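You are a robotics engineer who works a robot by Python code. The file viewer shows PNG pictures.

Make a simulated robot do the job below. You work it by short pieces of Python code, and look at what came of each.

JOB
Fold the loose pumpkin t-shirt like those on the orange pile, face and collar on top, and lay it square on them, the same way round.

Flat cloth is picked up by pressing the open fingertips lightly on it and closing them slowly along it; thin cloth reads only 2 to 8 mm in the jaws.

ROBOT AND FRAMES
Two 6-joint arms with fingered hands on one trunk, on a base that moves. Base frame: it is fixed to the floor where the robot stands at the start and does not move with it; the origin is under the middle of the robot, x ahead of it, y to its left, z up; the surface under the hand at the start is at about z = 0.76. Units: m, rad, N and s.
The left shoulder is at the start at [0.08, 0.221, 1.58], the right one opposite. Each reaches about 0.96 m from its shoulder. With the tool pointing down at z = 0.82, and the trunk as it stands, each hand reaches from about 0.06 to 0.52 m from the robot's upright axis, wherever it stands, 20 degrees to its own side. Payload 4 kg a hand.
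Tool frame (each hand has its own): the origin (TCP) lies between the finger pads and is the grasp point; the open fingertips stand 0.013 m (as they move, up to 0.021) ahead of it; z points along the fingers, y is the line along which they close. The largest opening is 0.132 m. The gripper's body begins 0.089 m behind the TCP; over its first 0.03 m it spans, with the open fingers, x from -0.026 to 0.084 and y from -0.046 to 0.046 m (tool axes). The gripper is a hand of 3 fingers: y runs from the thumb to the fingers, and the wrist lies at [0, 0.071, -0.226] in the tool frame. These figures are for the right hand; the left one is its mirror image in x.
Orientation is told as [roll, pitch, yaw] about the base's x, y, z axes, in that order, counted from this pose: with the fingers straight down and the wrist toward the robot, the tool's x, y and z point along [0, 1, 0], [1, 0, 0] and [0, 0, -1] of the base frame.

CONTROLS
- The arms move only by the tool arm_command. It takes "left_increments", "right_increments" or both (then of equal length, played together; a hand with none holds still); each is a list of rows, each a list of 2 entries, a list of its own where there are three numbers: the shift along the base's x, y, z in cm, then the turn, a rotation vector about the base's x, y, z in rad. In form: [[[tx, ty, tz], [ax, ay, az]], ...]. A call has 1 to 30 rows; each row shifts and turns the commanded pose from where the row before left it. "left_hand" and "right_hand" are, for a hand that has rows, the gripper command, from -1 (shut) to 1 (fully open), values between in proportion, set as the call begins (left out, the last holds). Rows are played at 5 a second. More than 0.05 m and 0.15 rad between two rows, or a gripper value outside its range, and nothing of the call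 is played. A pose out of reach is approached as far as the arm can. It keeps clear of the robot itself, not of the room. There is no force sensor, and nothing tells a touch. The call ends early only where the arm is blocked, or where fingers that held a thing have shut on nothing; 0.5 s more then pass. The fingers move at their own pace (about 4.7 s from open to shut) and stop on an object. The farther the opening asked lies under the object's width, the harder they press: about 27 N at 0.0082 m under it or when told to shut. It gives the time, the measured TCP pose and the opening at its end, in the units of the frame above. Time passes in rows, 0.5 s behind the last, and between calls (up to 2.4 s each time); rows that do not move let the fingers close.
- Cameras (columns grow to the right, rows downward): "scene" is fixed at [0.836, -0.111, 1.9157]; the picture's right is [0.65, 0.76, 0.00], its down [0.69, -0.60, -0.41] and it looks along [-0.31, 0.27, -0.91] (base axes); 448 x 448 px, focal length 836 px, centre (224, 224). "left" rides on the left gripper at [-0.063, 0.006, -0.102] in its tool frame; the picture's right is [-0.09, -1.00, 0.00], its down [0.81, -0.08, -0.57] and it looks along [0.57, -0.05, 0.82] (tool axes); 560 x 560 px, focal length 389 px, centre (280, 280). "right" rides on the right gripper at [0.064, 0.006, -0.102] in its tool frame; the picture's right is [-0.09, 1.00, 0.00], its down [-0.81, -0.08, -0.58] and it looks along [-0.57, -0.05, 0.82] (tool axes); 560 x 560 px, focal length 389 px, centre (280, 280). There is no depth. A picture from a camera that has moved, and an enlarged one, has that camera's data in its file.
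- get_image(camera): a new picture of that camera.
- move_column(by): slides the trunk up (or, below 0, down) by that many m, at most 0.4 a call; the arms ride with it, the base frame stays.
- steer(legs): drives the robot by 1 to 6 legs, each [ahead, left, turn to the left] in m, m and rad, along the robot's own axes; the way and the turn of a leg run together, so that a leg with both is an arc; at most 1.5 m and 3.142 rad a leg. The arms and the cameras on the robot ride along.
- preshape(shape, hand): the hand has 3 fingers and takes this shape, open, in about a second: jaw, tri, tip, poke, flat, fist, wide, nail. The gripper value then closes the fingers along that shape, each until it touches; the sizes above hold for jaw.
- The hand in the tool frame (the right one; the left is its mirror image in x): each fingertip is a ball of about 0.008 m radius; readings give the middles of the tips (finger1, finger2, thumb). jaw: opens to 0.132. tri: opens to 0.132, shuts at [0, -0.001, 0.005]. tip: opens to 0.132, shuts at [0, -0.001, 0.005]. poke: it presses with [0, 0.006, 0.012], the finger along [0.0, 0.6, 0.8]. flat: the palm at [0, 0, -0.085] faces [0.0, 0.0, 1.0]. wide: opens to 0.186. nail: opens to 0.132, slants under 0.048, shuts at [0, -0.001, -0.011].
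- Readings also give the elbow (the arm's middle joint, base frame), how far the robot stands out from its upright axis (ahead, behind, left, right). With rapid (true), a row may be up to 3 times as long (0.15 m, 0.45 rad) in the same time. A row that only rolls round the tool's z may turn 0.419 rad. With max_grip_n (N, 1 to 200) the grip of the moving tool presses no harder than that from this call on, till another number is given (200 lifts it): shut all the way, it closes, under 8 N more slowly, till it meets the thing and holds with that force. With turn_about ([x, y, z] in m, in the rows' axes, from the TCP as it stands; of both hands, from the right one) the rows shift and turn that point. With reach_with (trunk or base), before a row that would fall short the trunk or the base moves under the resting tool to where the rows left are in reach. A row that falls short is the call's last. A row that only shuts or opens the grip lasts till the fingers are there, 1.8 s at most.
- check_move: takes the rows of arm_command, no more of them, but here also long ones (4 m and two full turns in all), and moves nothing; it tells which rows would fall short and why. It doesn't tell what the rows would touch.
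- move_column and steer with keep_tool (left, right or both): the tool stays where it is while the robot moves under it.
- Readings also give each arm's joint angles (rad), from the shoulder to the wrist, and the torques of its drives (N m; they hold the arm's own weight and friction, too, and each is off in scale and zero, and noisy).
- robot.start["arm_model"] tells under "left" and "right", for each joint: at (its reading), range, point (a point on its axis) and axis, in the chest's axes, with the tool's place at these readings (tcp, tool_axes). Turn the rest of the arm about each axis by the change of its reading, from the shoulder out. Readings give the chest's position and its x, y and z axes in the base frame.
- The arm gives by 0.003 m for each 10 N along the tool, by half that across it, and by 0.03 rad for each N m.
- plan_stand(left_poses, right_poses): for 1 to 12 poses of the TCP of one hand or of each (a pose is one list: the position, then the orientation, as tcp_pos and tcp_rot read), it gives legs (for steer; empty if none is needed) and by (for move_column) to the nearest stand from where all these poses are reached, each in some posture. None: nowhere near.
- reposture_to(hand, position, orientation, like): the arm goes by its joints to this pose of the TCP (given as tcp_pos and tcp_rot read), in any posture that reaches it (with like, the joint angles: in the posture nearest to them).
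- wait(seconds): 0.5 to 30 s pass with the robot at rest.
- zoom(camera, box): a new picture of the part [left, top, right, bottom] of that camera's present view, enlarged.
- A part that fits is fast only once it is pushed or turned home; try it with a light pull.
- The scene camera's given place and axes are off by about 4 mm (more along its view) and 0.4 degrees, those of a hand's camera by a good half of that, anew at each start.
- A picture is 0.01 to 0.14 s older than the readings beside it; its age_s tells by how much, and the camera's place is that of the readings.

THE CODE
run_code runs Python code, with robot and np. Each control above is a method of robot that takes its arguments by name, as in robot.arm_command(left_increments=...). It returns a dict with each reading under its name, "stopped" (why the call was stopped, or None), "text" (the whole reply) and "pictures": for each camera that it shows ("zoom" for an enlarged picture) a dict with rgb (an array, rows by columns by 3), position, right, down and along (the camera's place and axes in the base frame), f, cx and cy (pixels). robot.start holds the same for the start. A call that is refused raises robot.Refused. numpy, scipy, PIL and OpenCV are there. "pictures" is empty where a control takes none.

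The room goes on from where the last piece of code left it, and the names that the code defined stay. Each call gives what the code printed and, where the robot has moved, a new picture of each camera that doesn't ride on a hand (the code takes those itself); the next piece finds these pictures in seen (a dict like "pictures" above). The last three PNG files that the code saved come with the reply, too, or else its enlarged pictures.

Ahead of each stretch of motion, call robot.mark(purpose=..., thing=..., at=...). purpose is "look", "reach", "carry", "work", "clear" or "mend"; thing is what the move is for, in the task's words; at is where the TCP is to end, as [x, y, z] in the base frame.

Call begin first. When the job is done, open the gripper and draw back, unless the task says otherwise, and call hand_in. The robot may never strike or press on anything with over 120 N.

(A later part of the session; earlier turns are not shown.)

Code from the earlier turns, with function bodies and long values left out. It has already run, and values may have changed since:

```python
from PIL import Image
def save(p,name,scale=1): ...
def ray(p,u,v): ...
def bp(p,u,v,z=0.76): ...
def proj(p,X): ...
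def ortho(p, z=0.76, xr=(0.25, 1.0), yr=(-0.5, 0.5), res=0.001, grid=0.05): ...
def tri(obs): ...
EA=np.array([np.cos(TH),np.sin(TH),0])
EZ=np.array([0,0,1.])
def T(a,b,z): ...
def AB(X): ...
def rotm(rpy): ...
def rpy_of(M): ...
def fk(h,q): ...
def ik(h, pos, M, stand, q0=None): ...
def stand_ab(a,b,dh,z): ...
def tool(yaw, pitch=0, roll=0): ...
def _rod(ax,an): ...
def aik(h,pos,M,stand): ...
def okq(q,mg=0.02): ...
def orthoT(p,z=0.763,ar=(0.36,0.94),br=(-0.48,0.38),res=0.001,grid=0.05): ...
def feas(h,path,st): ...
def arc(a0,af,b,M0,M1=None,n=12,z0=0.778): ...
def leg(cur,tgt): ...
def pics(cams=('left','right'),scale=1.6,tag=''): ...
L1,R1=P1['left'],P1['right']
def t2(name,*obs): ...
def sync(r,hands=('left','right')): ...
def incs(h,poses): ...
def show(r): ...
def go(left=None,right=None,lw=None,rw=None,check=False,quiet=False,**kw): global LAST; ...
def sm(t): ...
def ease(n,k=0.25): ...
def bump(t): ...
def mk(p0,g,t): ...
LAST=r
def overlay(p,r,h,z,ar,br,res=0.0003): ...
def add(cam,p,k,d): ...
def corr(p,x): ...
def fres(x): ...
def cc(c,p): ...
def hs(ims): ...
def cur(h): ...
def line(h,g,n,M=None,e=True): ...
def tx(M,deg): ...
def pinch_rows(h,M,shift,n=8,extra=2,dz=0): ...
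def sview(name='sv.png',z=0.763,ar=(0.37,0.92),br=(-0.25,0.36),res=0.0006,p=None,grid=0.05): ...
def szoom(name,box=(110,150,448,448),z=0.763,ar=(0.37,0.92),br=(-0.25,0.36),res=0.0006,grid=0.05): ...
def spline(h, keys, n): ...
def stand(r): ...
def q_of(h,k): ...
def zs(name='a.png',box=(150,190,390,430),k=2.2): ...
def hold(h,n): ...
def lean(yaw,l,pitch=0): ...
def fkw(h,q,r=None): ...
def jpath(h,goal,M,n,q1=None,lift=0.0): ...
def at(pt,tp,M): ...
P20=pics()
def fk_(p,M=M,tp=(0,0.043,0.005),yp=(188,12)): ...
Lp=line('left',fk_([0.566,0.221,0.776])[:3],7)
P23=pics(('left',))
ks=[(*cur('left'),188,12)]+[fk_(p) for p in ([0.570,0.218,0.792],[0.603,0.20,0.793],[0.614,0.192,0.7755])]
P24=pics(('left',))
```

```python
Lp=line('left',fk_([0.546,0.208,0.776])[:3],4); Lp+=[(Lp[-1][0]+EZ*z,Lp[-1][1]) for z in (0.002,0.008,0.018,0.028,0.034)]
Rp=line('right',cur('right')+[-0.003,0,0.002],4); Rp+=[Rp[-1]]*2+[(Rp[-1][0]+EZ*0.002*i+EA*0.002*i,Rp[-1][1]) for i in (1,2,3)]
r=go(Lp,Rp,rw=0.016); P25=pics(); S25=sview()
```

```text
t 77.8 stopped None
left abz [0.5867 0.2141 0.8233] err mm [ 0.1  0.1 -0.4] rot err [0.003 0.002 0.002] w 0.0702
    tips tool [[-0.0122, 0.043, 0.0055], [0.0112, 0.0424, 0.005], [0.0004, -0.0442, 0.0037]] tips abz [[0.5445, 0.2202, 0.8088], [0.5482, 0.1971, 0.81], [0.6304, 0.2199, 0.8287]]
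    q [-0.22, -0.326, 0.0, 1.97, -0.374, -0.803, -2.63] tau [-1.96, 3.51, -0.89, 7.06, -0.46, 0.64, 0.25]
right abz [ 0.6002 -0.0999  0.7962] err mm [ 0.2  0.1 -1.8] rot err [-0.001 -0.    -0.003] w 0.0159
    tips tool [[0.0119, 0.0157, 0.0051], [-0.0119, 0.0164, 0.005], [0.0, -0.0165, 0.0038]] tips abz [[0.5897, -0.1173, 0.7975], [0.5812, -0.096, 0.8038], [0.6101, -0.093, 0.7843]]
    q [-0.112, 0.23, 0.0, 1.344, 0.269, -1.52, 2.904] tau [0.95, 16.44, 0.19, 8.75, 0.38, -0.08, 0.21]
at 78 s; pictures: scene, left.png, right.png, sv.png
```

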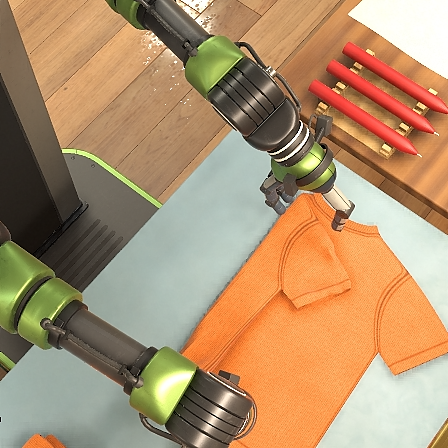

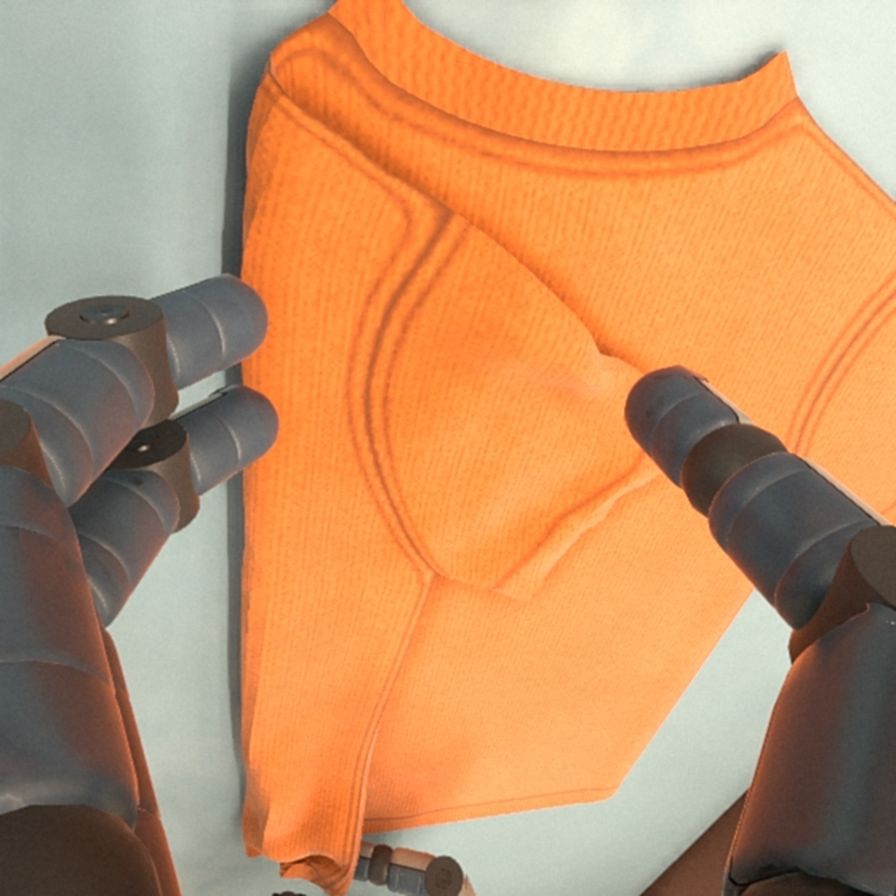

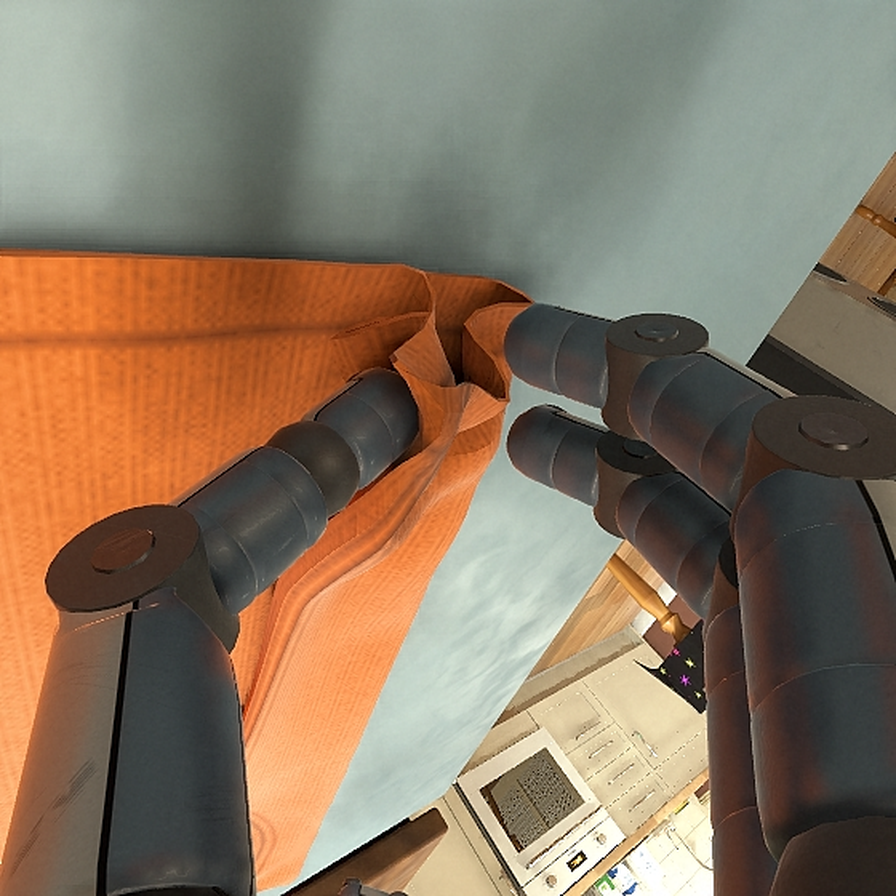

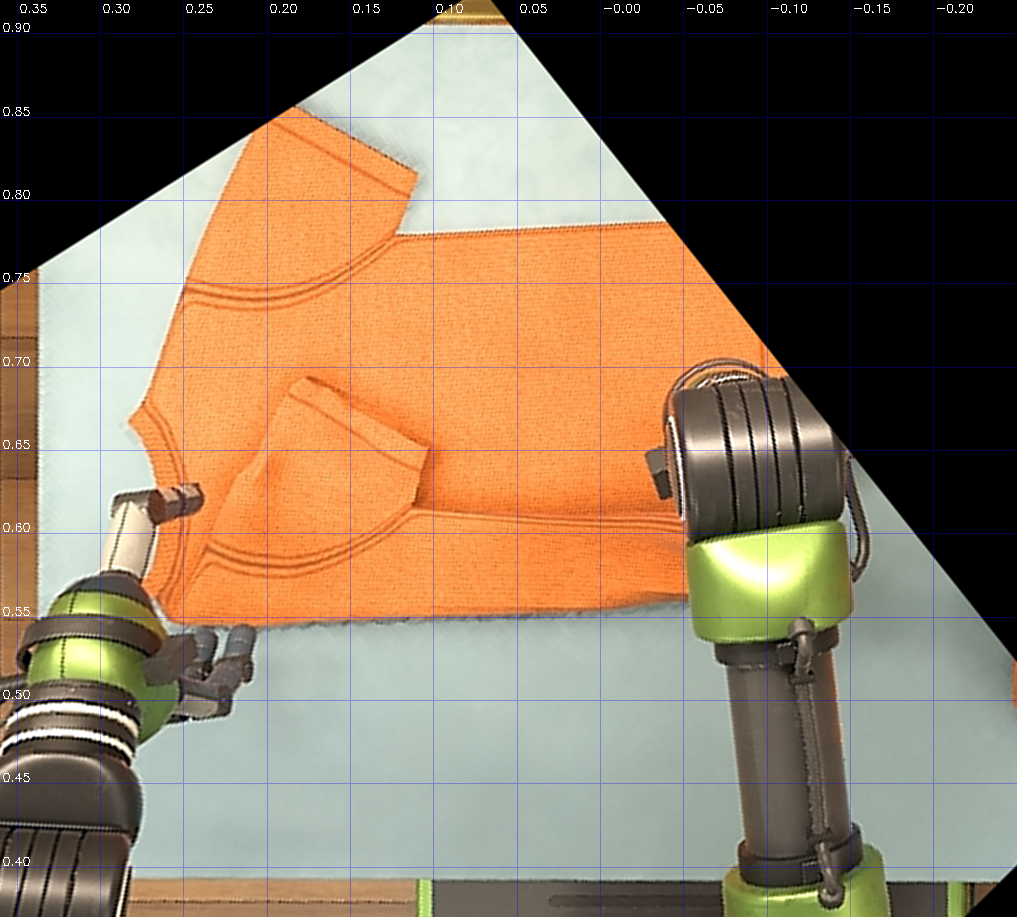

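```python
zs('a.png',(388,388,448,448),1.8)
l=cc('left',P25['left']); print([AB(bp(l,u/1.6,v/1.6,0.76)) for u,v in [(748,792),(668,894)]])
l=cc('left',P20['left']); print([AB(bp(l,u/1.6,v/1.6,0.76)) for u,v in [(785,675),(592,894)]], 'sleeve',[AB(bp(l,u/1.6,v/1.6,0.763)) for u,v in [(675,551),(896,406),(822,2),(896,122)]])
l=cc('left',L1); print([AB(bp(l,u/1.6,v/1.6,0.76)) for u,v in [(3,15),(60,255)]])
l=cc('right',R1); print([AB(bp(l,u/1.6,v/1.6,0.76)) for u,v in [(757,708),(810,550)]])
p=robot.zoom(camera='left',box=[400,440,520,560])['pictures']['zoom']; save(p,'b.png',1.2)
```

```text
[array([ 0.9183, -0.1362,  0.76  ]), array([ 0.9499, -0.3379,  0.76  ])]
[array([0.9178, 0.0288, 0.76  ]), array([ 0.9197, -0.1945,  0.76  ])] sleeve [array([0.833 , 0.0949, 0.763 ]), array([0.872 , 0.1544, 0.763 ]), array([0.7968, 0.2282, 0.763 ]), array([0.8239, 0.2146, 0.763 ])]
[array([0.9171, 0.2159, 0.76  ]), array([0.92 , 0.312, 0.76 ])]
[array([ 0.9152, -0.4536,  0.76  ]), array([ 0.9161, -0.2696,  0.76  ])]
at 78 s; pictures: a.png, b.png
```

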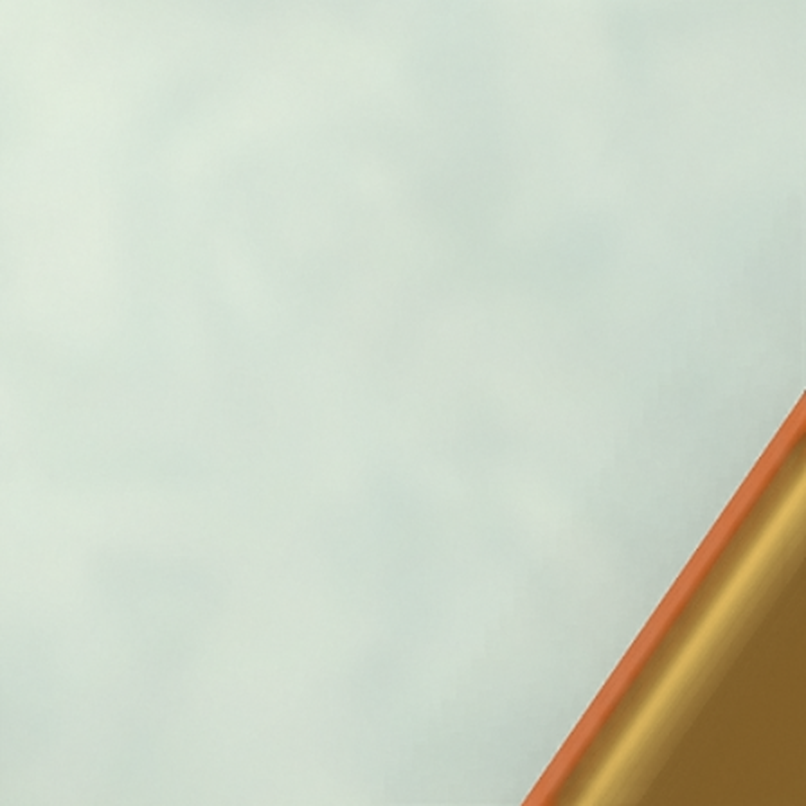

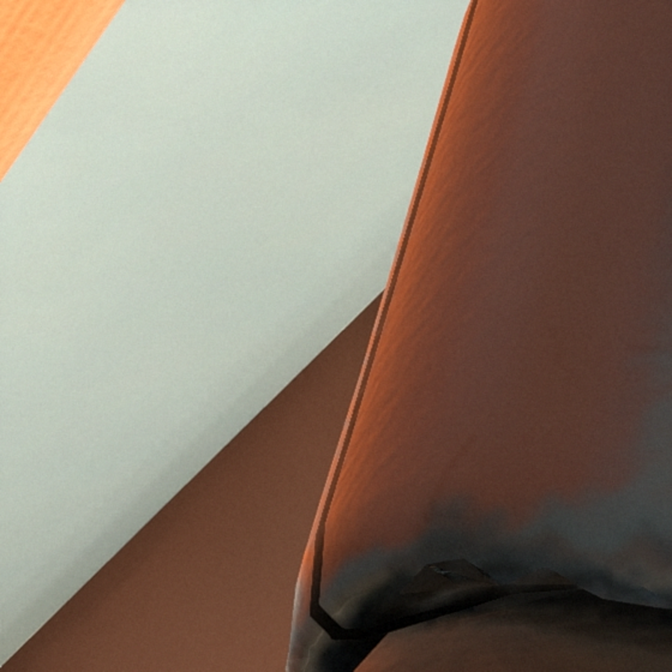

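```python
robot.mark(purpose='reach',thing='far sleeve and far hem corner of the t-shirt',at=T(0.84,0.188,0.775).tolist())
Lp=spline('left',[(*cur('left'),188,12),(0.66,0.205,0.835,186,9),(0.745,0.195,0.832,184,4),(0.812,0.189,0.815,182,0)],12)
Rp=spline('right',[(*cur('right'),-155,-36),(0.632,-0.096,0.808,-155,-26),(0.70,-0.09,0.82,-156,-12),(0.772,-0.087,0.808,-158,0)],12)
c=go(Lp,Rp,check=True)
if 'short' not in c['text']:
    r=go(Lp,Rp,lw=0.034,rw=0.034); P26=pics()
    Image.fromarray(hs([overlay(cc('left',P26['left']),LAST,'left',0.763,(0.74,0.92),(0.08,0.26)),overlay(cc('right',P26['right']),LAST,'right',0.763,(0.68,0.86),(-0.16,0.02))])).save('ov.png')
```

```text
every row is in reach
left fingertips at the last pose, as now bent (base frame): [[0.718, 0.339, 0.81], [0.724, 0.316, 0.81], [0.806, 0.347, 0.81]]
right fingertips at the last pose, as now bent (base frame): [[0.767, 0.04, 0.801], [0.754, 0.06, 0.801], [0.789, 0.068, 0.802]]
t 80.7 stopped None
left abz [0.8122 0.1887 0.8143] err mm [ 0.2 -0.3 -0.7] rot err [-0.     0.004  0.006] w 0.0333
    tips tool [[-0.012, 0.0248, 0.0048], [0.0123, 0.0242, 0.0053], [0.0, -0.0264, 0.004]] tips abz [[0.7869, 0.1997, 0.8096], [0.7885, 0.1754, 0.8091], [0.8385, 0.1898, 0.8102]]
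    q [-0.141, 0.415, 0.0, 1.148, -0.15, -0.88, -2.906] tau [-0.68, 22.06, -1.42, 6.29, -0.06, 0.72, 0.16]
right abz [ 0.7721 -0.0864  0.8064] err mm [ 0.1  0.6 -1.6] rot err [-0.004  0.001  0.003] w 0.0335
    tips tool [[0.0118, 0.0252, 0.0058], [-0.0118, 0.0246, 0.006], [0.0001, -0.0269, 0.0036]] tips abz [[0.7532, -0.1069, 0.8007], [0.7449, -0.0848, 0.8004], [0.7971, -0.0764, 0.8027]]
    q [-0.141, 0.305, 0.0, 1.288, 0.194, -0.918, 2.833] tau [1.81, 19.23, -0.32, 7.81, 0.33, 0.66, 0.12]
at 81 s; pictures: scene, left.png, right.png, ov.png
```

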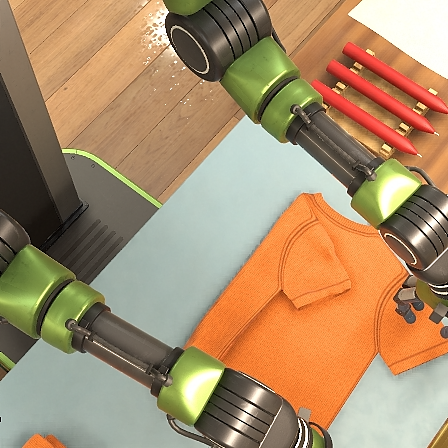

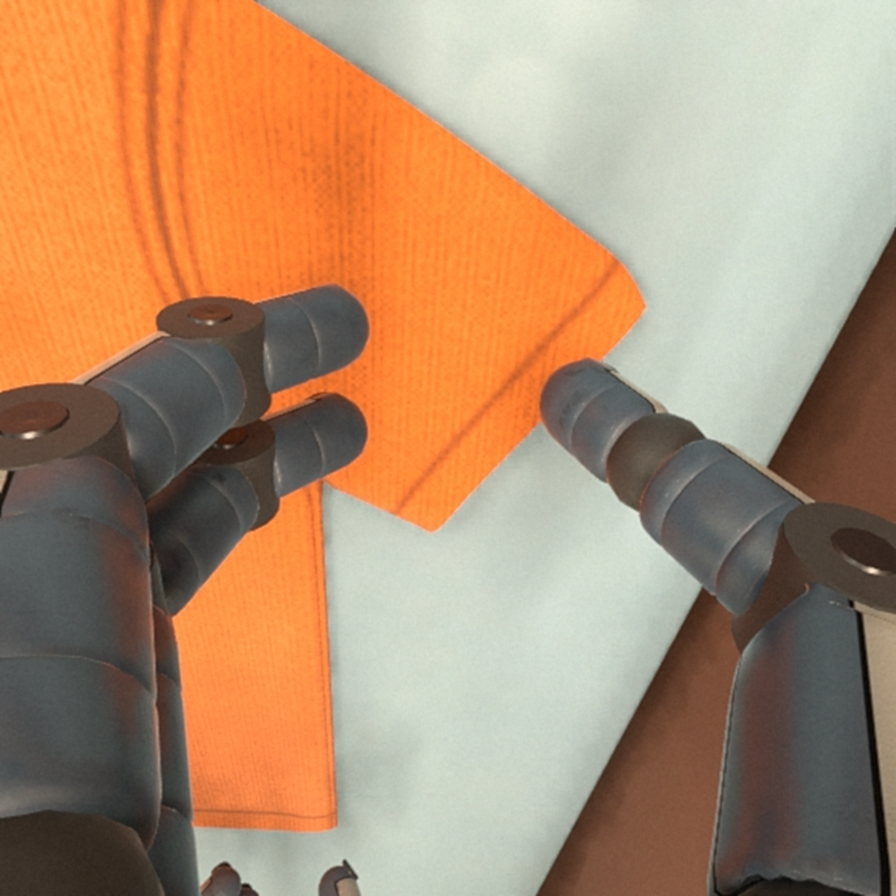

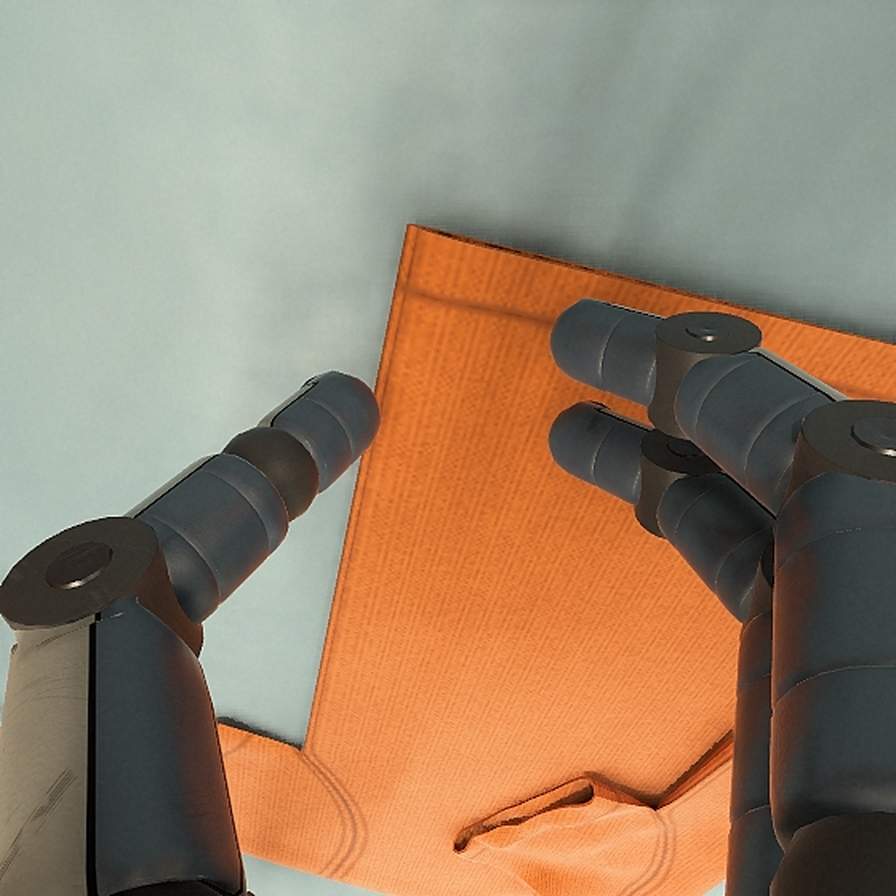

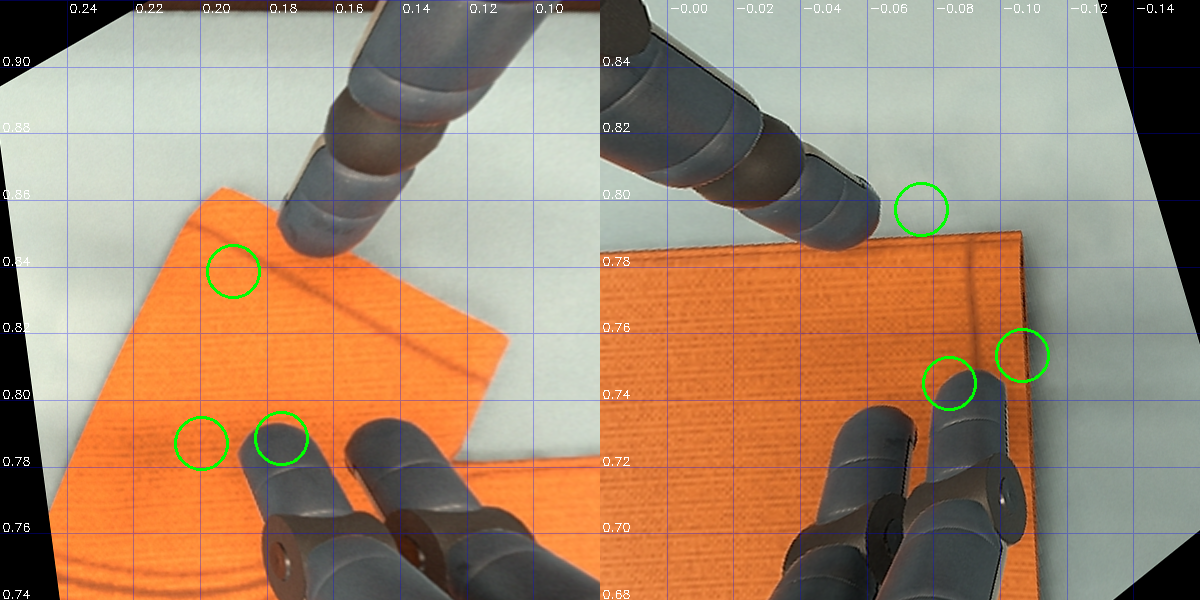

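```python
ML=tx(tool(182),1.7); MR=tx(tool(-158),2.2)
Lp=spline('left',[(*cur('left'),182,0),(0.838,0.183,0.797,182,0),(0.843,0.181,0.7745,182,0)],6); Lp=[(p,ML) for p,_ in Lp]
Rp=line('right',[0.777,-0.087,0.7745],6,MR)
r=go(Lp,Rp)
robot.mark(purpose='work',thing='pinch far cuff and hem corner of the t-shirt',at=T(0.826,0.18,0.775).tolist())
r=go(pinch_rows('left',ML,-0.016,n=6,extra=3),pinch_rows('right',MR,-0.016,n=6,extra=3),lw=0,rw=0)
P27=pics(); S27=sview()
```

```text
t 82.5 stopped None
left abz [0.8436 0.1807 0.7756] err mm [ 0.6 -0.3  1.1] rot err [ 0.003 -0.002  0.006] w 0.0335
    tips tool [[-0.012, 0.0248, 0.0048], [0.0114, 0.025, 0.0048], [0.0, -0.0264, 0.004]] tips abz [[0.8182, 0.1917, 0.7715], [0.819, 0.1683, 0.7715], [0.8699, 0.1818, 0.7709]]
    q [-0.147, 0.602, 0.0, 0.726, -0.19, -0.674, -2.848] tau [-2.47, 21.66, -0.35, 5.22, 0.09, 0.46, 0.18]
right abz [ 0.7779 -0.0862  0.7756] err mm [0.9 0.8 1.1] rot err [-0.002 -0.002  0.001] w 0.0341
    tips tool [[0.0117, 0.0266, 0.0057], [-0.0126, 0.0252, 0.0044], [0.0001, -0.0255, 0.004]] tips abz [[0.7574, -0.1071, 0.7709], [0.7497, -0.0841, 0.7721], [0.8014, -0.0768, 0.7707]]
    q [-0.145, 0.365, 0.0, 1.115, 0.194, -0.84, 2.819] tau [0.34, 15.41, -0.72, 5.32, 0.15, 0.17, 0.13]
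t 85.0 stopped None
left abz [0.8273 0.1797 0.7763] err mm [ 0.3 -0.7  1.8] rot err [ 0.003 -0.002  0.006] w 0.0
    tips tool [[-0.0126, 0.006, 0.0056], [0.0123, 0.0054, 0.0056], [-0.0001, -0.0058, 0.0053]] tips abz [[0.8207, 0.1921, 0.7709], [0.8223, 0.1672, 0.7708], [0.833, 0.1801, 0.7708]]
    q [-0.154, 0.531, 0.0, 0.853, -0.185, -0.73, -2.854] tau [-1.42, 19.72, -0.82, 5.25, -0.17, 0.47, 0.14]
right abz [ 0.7633 -0.0924  0.7765] err mm [1.1 0.6 2. ] rot err [-0.004 -0.002  0.001] w 0.0
    tips tool [[0.012, 0.0052, 0.0051], [-0.0118, 0.0052, 0.0054], [0.0002, -0.0099, 0.0046]] tips abz [[0.7628, -0.1056, 0.7717], [0.7538, -0.0835, 0.7712], [0.7724, -0.0889, 0.7715]]
    q [-0.136, 0.316, 0.0, 1.189, 0.194, -0.867, 2.813] tau [0.72, 14.03, -0.49, 5.65, 0.21, 0.44, 0.13]
at 85 s; pictures: scene, left.png, right.png, sv.png
```

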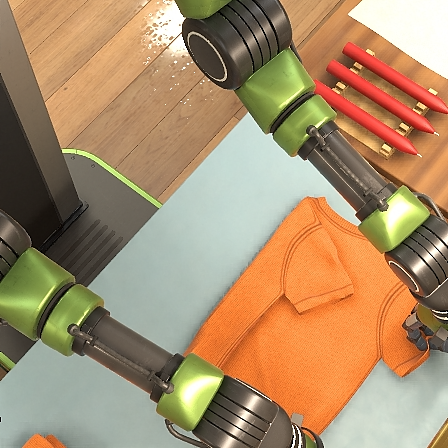

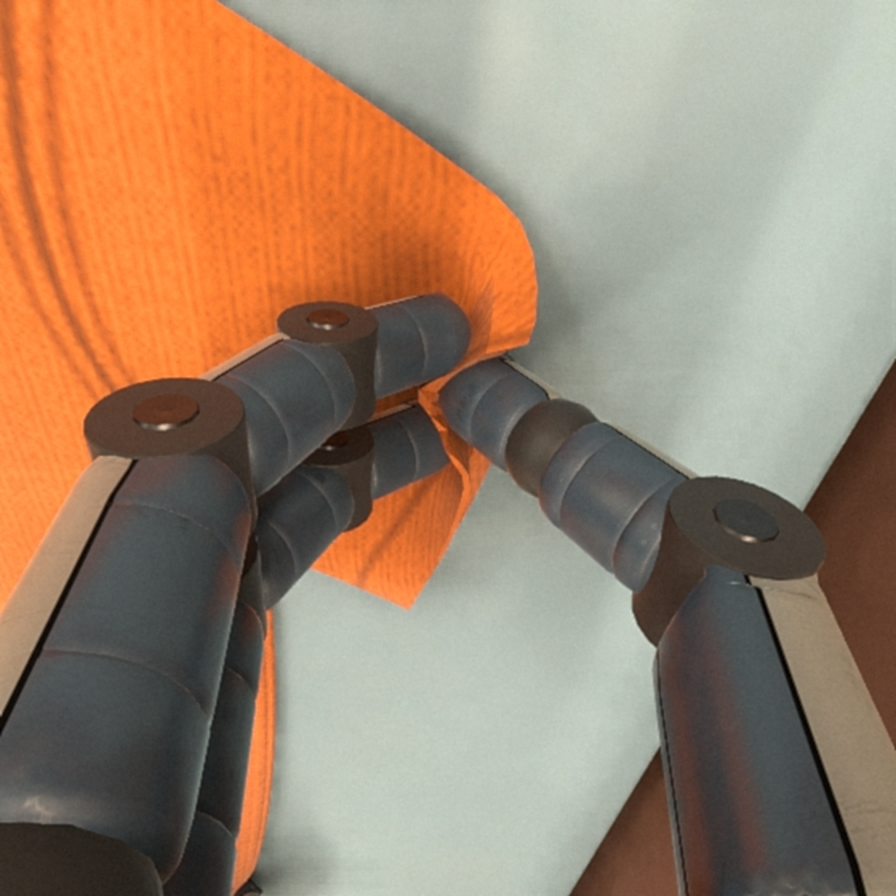

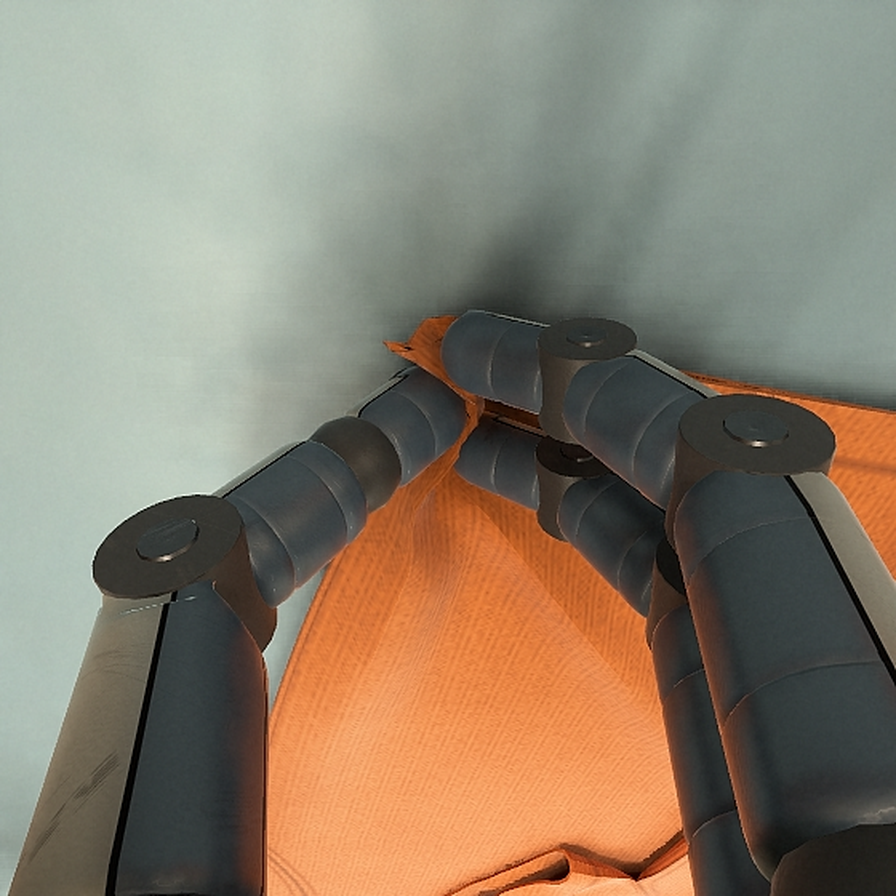

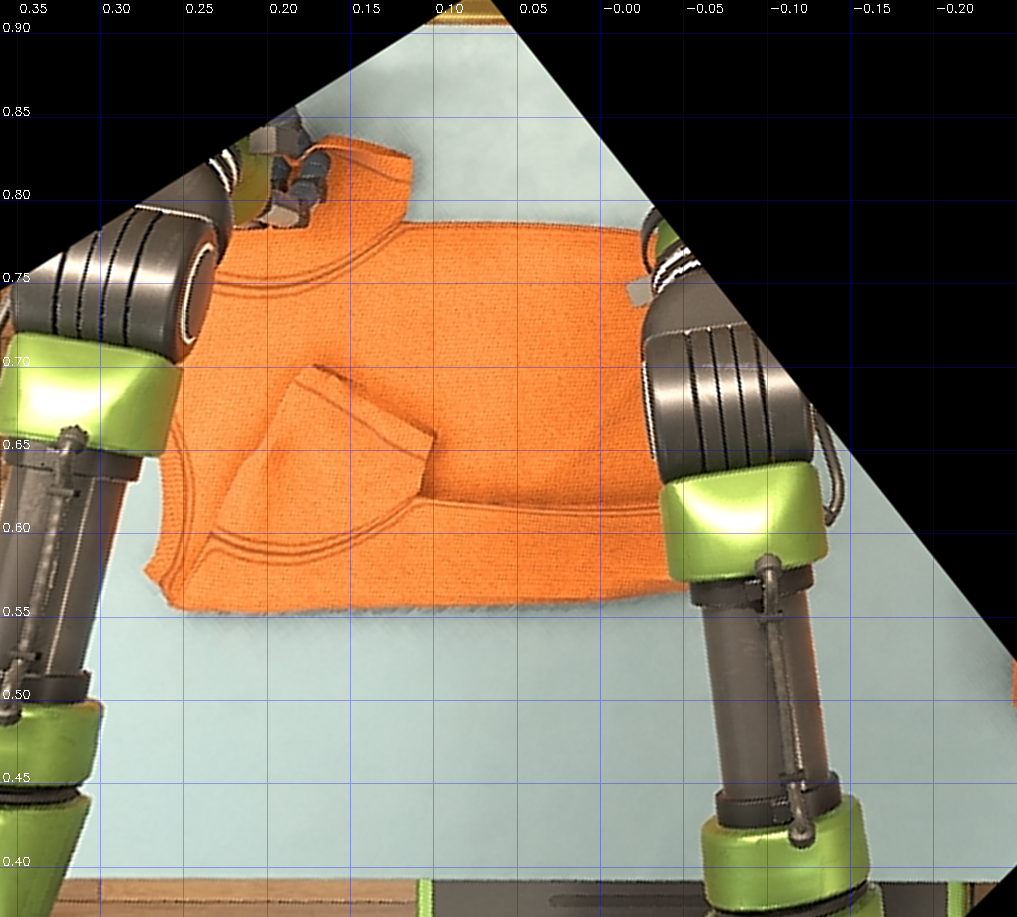

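```python
ST=stand(LAST)
KL=[(*cur('left'),182,0),(0.795,0.180,0.825,183,6),(0.737,0.179,0.860,184,13),(0.678,0.178,0.847,185,19)]
KR=[(*cur('right'),-158,0),(0.756,-0.093,0.792,-157,6),(0.738,-0.094,0.804,-155,13),(0.720,-0.095,0.802,-153,19)]
for k in KL+[(0.64,0.178,0.795,185,25)]: print(q_of('left',k))
for k in KR+[(0.708,-0.096,0.79,-151,25)]: print(q_of('right',k))
robot.mark(purpose='work',thing='fold the far side of the t-shirt in',at=T(0.64,0.178,0.795).tolist())
Lp=spline('left',KL,12); Rp=spline('right',KR,12)
c=go(Lp,Rp,check=True)
if 'short' not in c['text']:
    r=go(Lp,Rp); P28=pics(); S28=sview()
```

```text
[-0.15  0.51  0.    0.87 -0.18 -0.7  -2.86]
[-0.17  0.3   0.    1.32 -0.21 -0.84 -2.84]
[-0.21  0.07  0.    1.68 -0.28 -0.86 -2.78]
[-0.26 -0.14  0.    1.82 -0.43 -0.73 -2.61]
[-0.32 -0.26  0.    1.74 -0.77 -0.5  -2.23]
[-0.13  0.29  0.    1.2   0.22 -0.83  2.8 ]
[-0.14  0.2   0.    1.36  0.22 -0.79  2.77]
[-0.14  0.08  0.    1.51  0.25 -0.71  2.7 ]
[-0.15 -0.02  0.    1.58  0.31 -0.59  2.59]
[-0.15 -0.09  0.    1.58  0.44 -0.44  2.41]
every row is in reach
left fingertips at the last pose, as now bent (base frame): [[0.627, 0.311, 0.839], [0.634, 0.288, 0.84], [0.64, 0.303, 0.844]]
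right fingertips at the last pose, as now bent (base frame): [[0.731, 0.03, 0.796], [0.717, 0.049, 0.793], [0.732, 0.047, 0.799]]
t 88.3 stopped None
left abz [0.6781 0.1779 0.8468] err mm [ 0.1 -0.1 -0.2] rot err [-0.     0.002  0.003] w 0.0
    tips tool [[-0.0126, 0.006, 0.0056], [0.0123, 0.0054, 0.0056], [-0.0001, -0.0058, 0.0053]] tips abz [[0.6732, 0.19, 0.8392], [0.6759, 0.1652, 0.8401], [0.6853, 0.1786, 0.8437]]
    q [-0.271, -0.133, 0.0, 1.827, -0.435, -0.742, -2.601] tau [-0.82, 7.77, -0.89, 7.49, -0.37, 0.71, 0.23]
right abz [ 0.7199 -0.0947  0.7997] err mm [-0.1  0.3 -2.3] rot err [-0.001 -0.001 -0.002] w 0.0
    tips tool [[0.0116, 0.0037, 0.0046], [-0.0122, 0.0028, 0.0053], [0.0003, -0.0086, 0.0038]] tips abz [[0.7232, -0.1068, 0.796], [0.714, -0.0851, 0.7921], [0.7285, -0.0911, 0.7987]]
    q [-0.15, -0.019, 0.0, 1.58, 0.307, -0.586, 2.597] tau [1.34, 10.64, -0.81, 9.23, 0.25, 0.95, 0.24]
at 88 s; pictures: scene, left.png, right.png, sv.png
```

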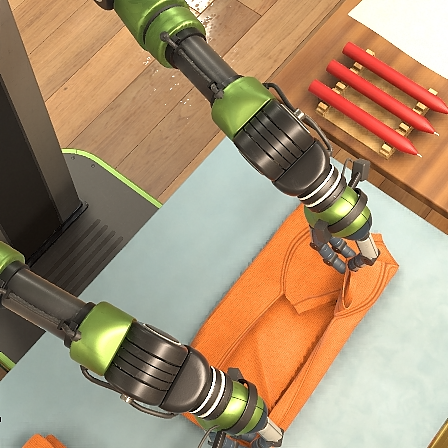

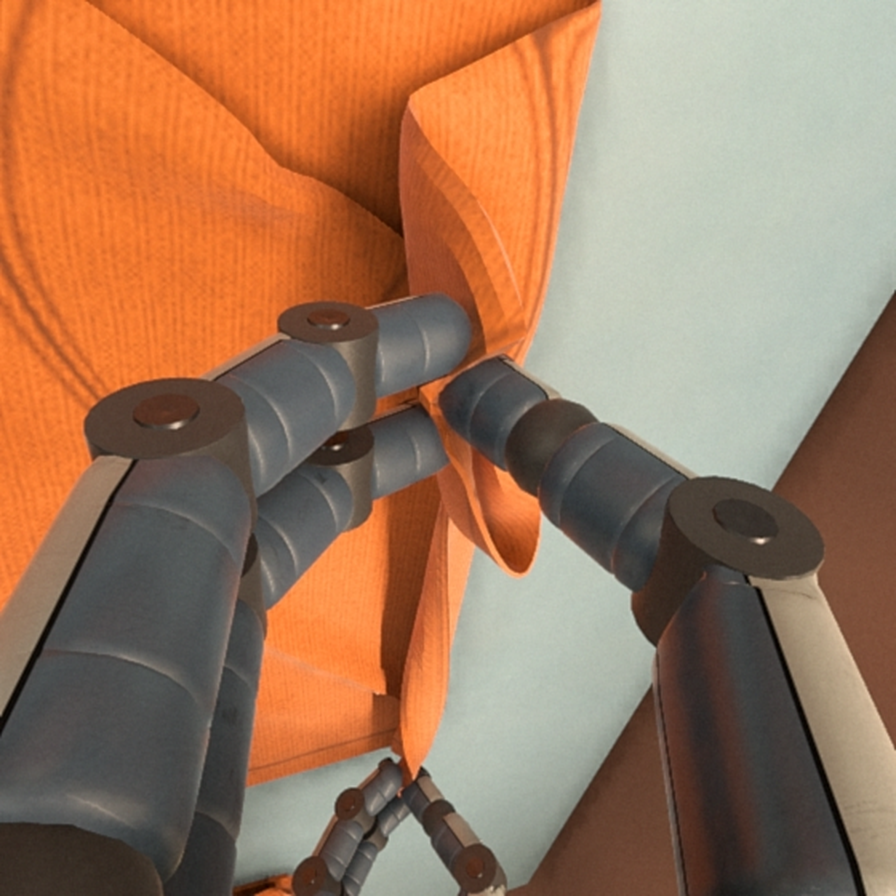

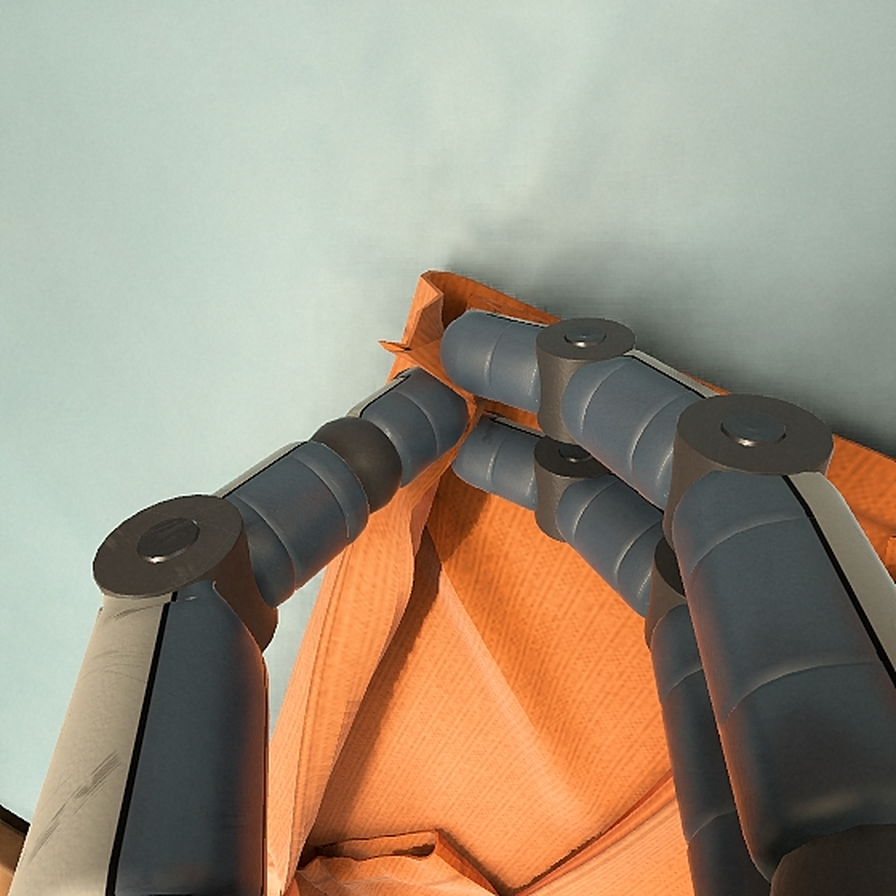

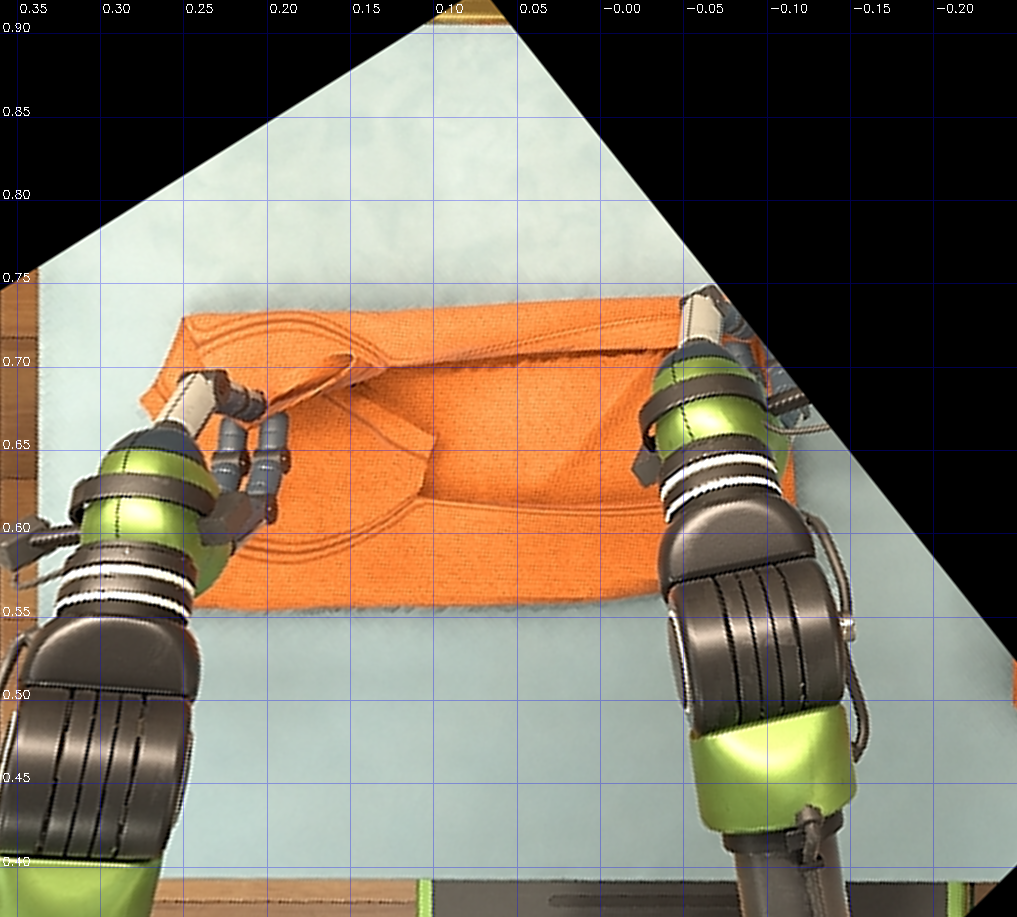

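```python
Lp=spline('left',[(*cur('left'),185,19),(0.648,0.177,0.827,185,22),(0.627,0.176,0.80,185,25)],6)
Rp=spline('right',[(*cur('right'),-153,19),(0.704,-0.096,0.80,-152,22),(0.692,-0.097,0.792,-151,25)],6)
r=go(Lp,Rp); P29=pics(); S29=sview()
```

```text
t 90.2 stopped None
left abz [0.6267 0.1754 0.7996] err mm [-0.3 -0.6 -0.4] rot err [0.    0.006 0.004] w 0.0
    tips tool [[-0.0126, 0.006, 0.0056], [0.0123, 0.0054, 0.0056], [-0.0001, -0.0058, 0.0053]] tips abz [[0.6226, 0.1874, 0.7916], [0.6252, 0.1627, 0.7927], [0.6342, 0.176, 0.7972]]
    q [-0.351, -0.291, 0.0, 1.784, -0.794, -0.539, -2.197] tau [-1.59, 3.45, -0.25, 7.0, -0.65, 0.64, 0.34]
right abz [ 0.6924 -0.0966  0.7902] err mm [ 0.4  0.4 -1.8] rot err [ 0.001  0.003 -0.001] w 0.0
    tips tool [[0.0116, 0.0037, 0.0046], [-0.0122, 0.0028, 0.0053], [0.0003, -0.0086, 0.0038]] tips abz [[0.6965, -0.1086, 0.787], [0.6871, -0.0873, 0.7819], [0.701, -0.0928, 0.79]]
    q [-0.157, -0.129, 0.0, 1.623, 0.426, -0.442, 2.429] tau [1.34, 7.12, -0.51, 8.81, 0.16, 0.87, 0.16]
at 91 s; pictures: scene, left.png, right.png, sv.png
```

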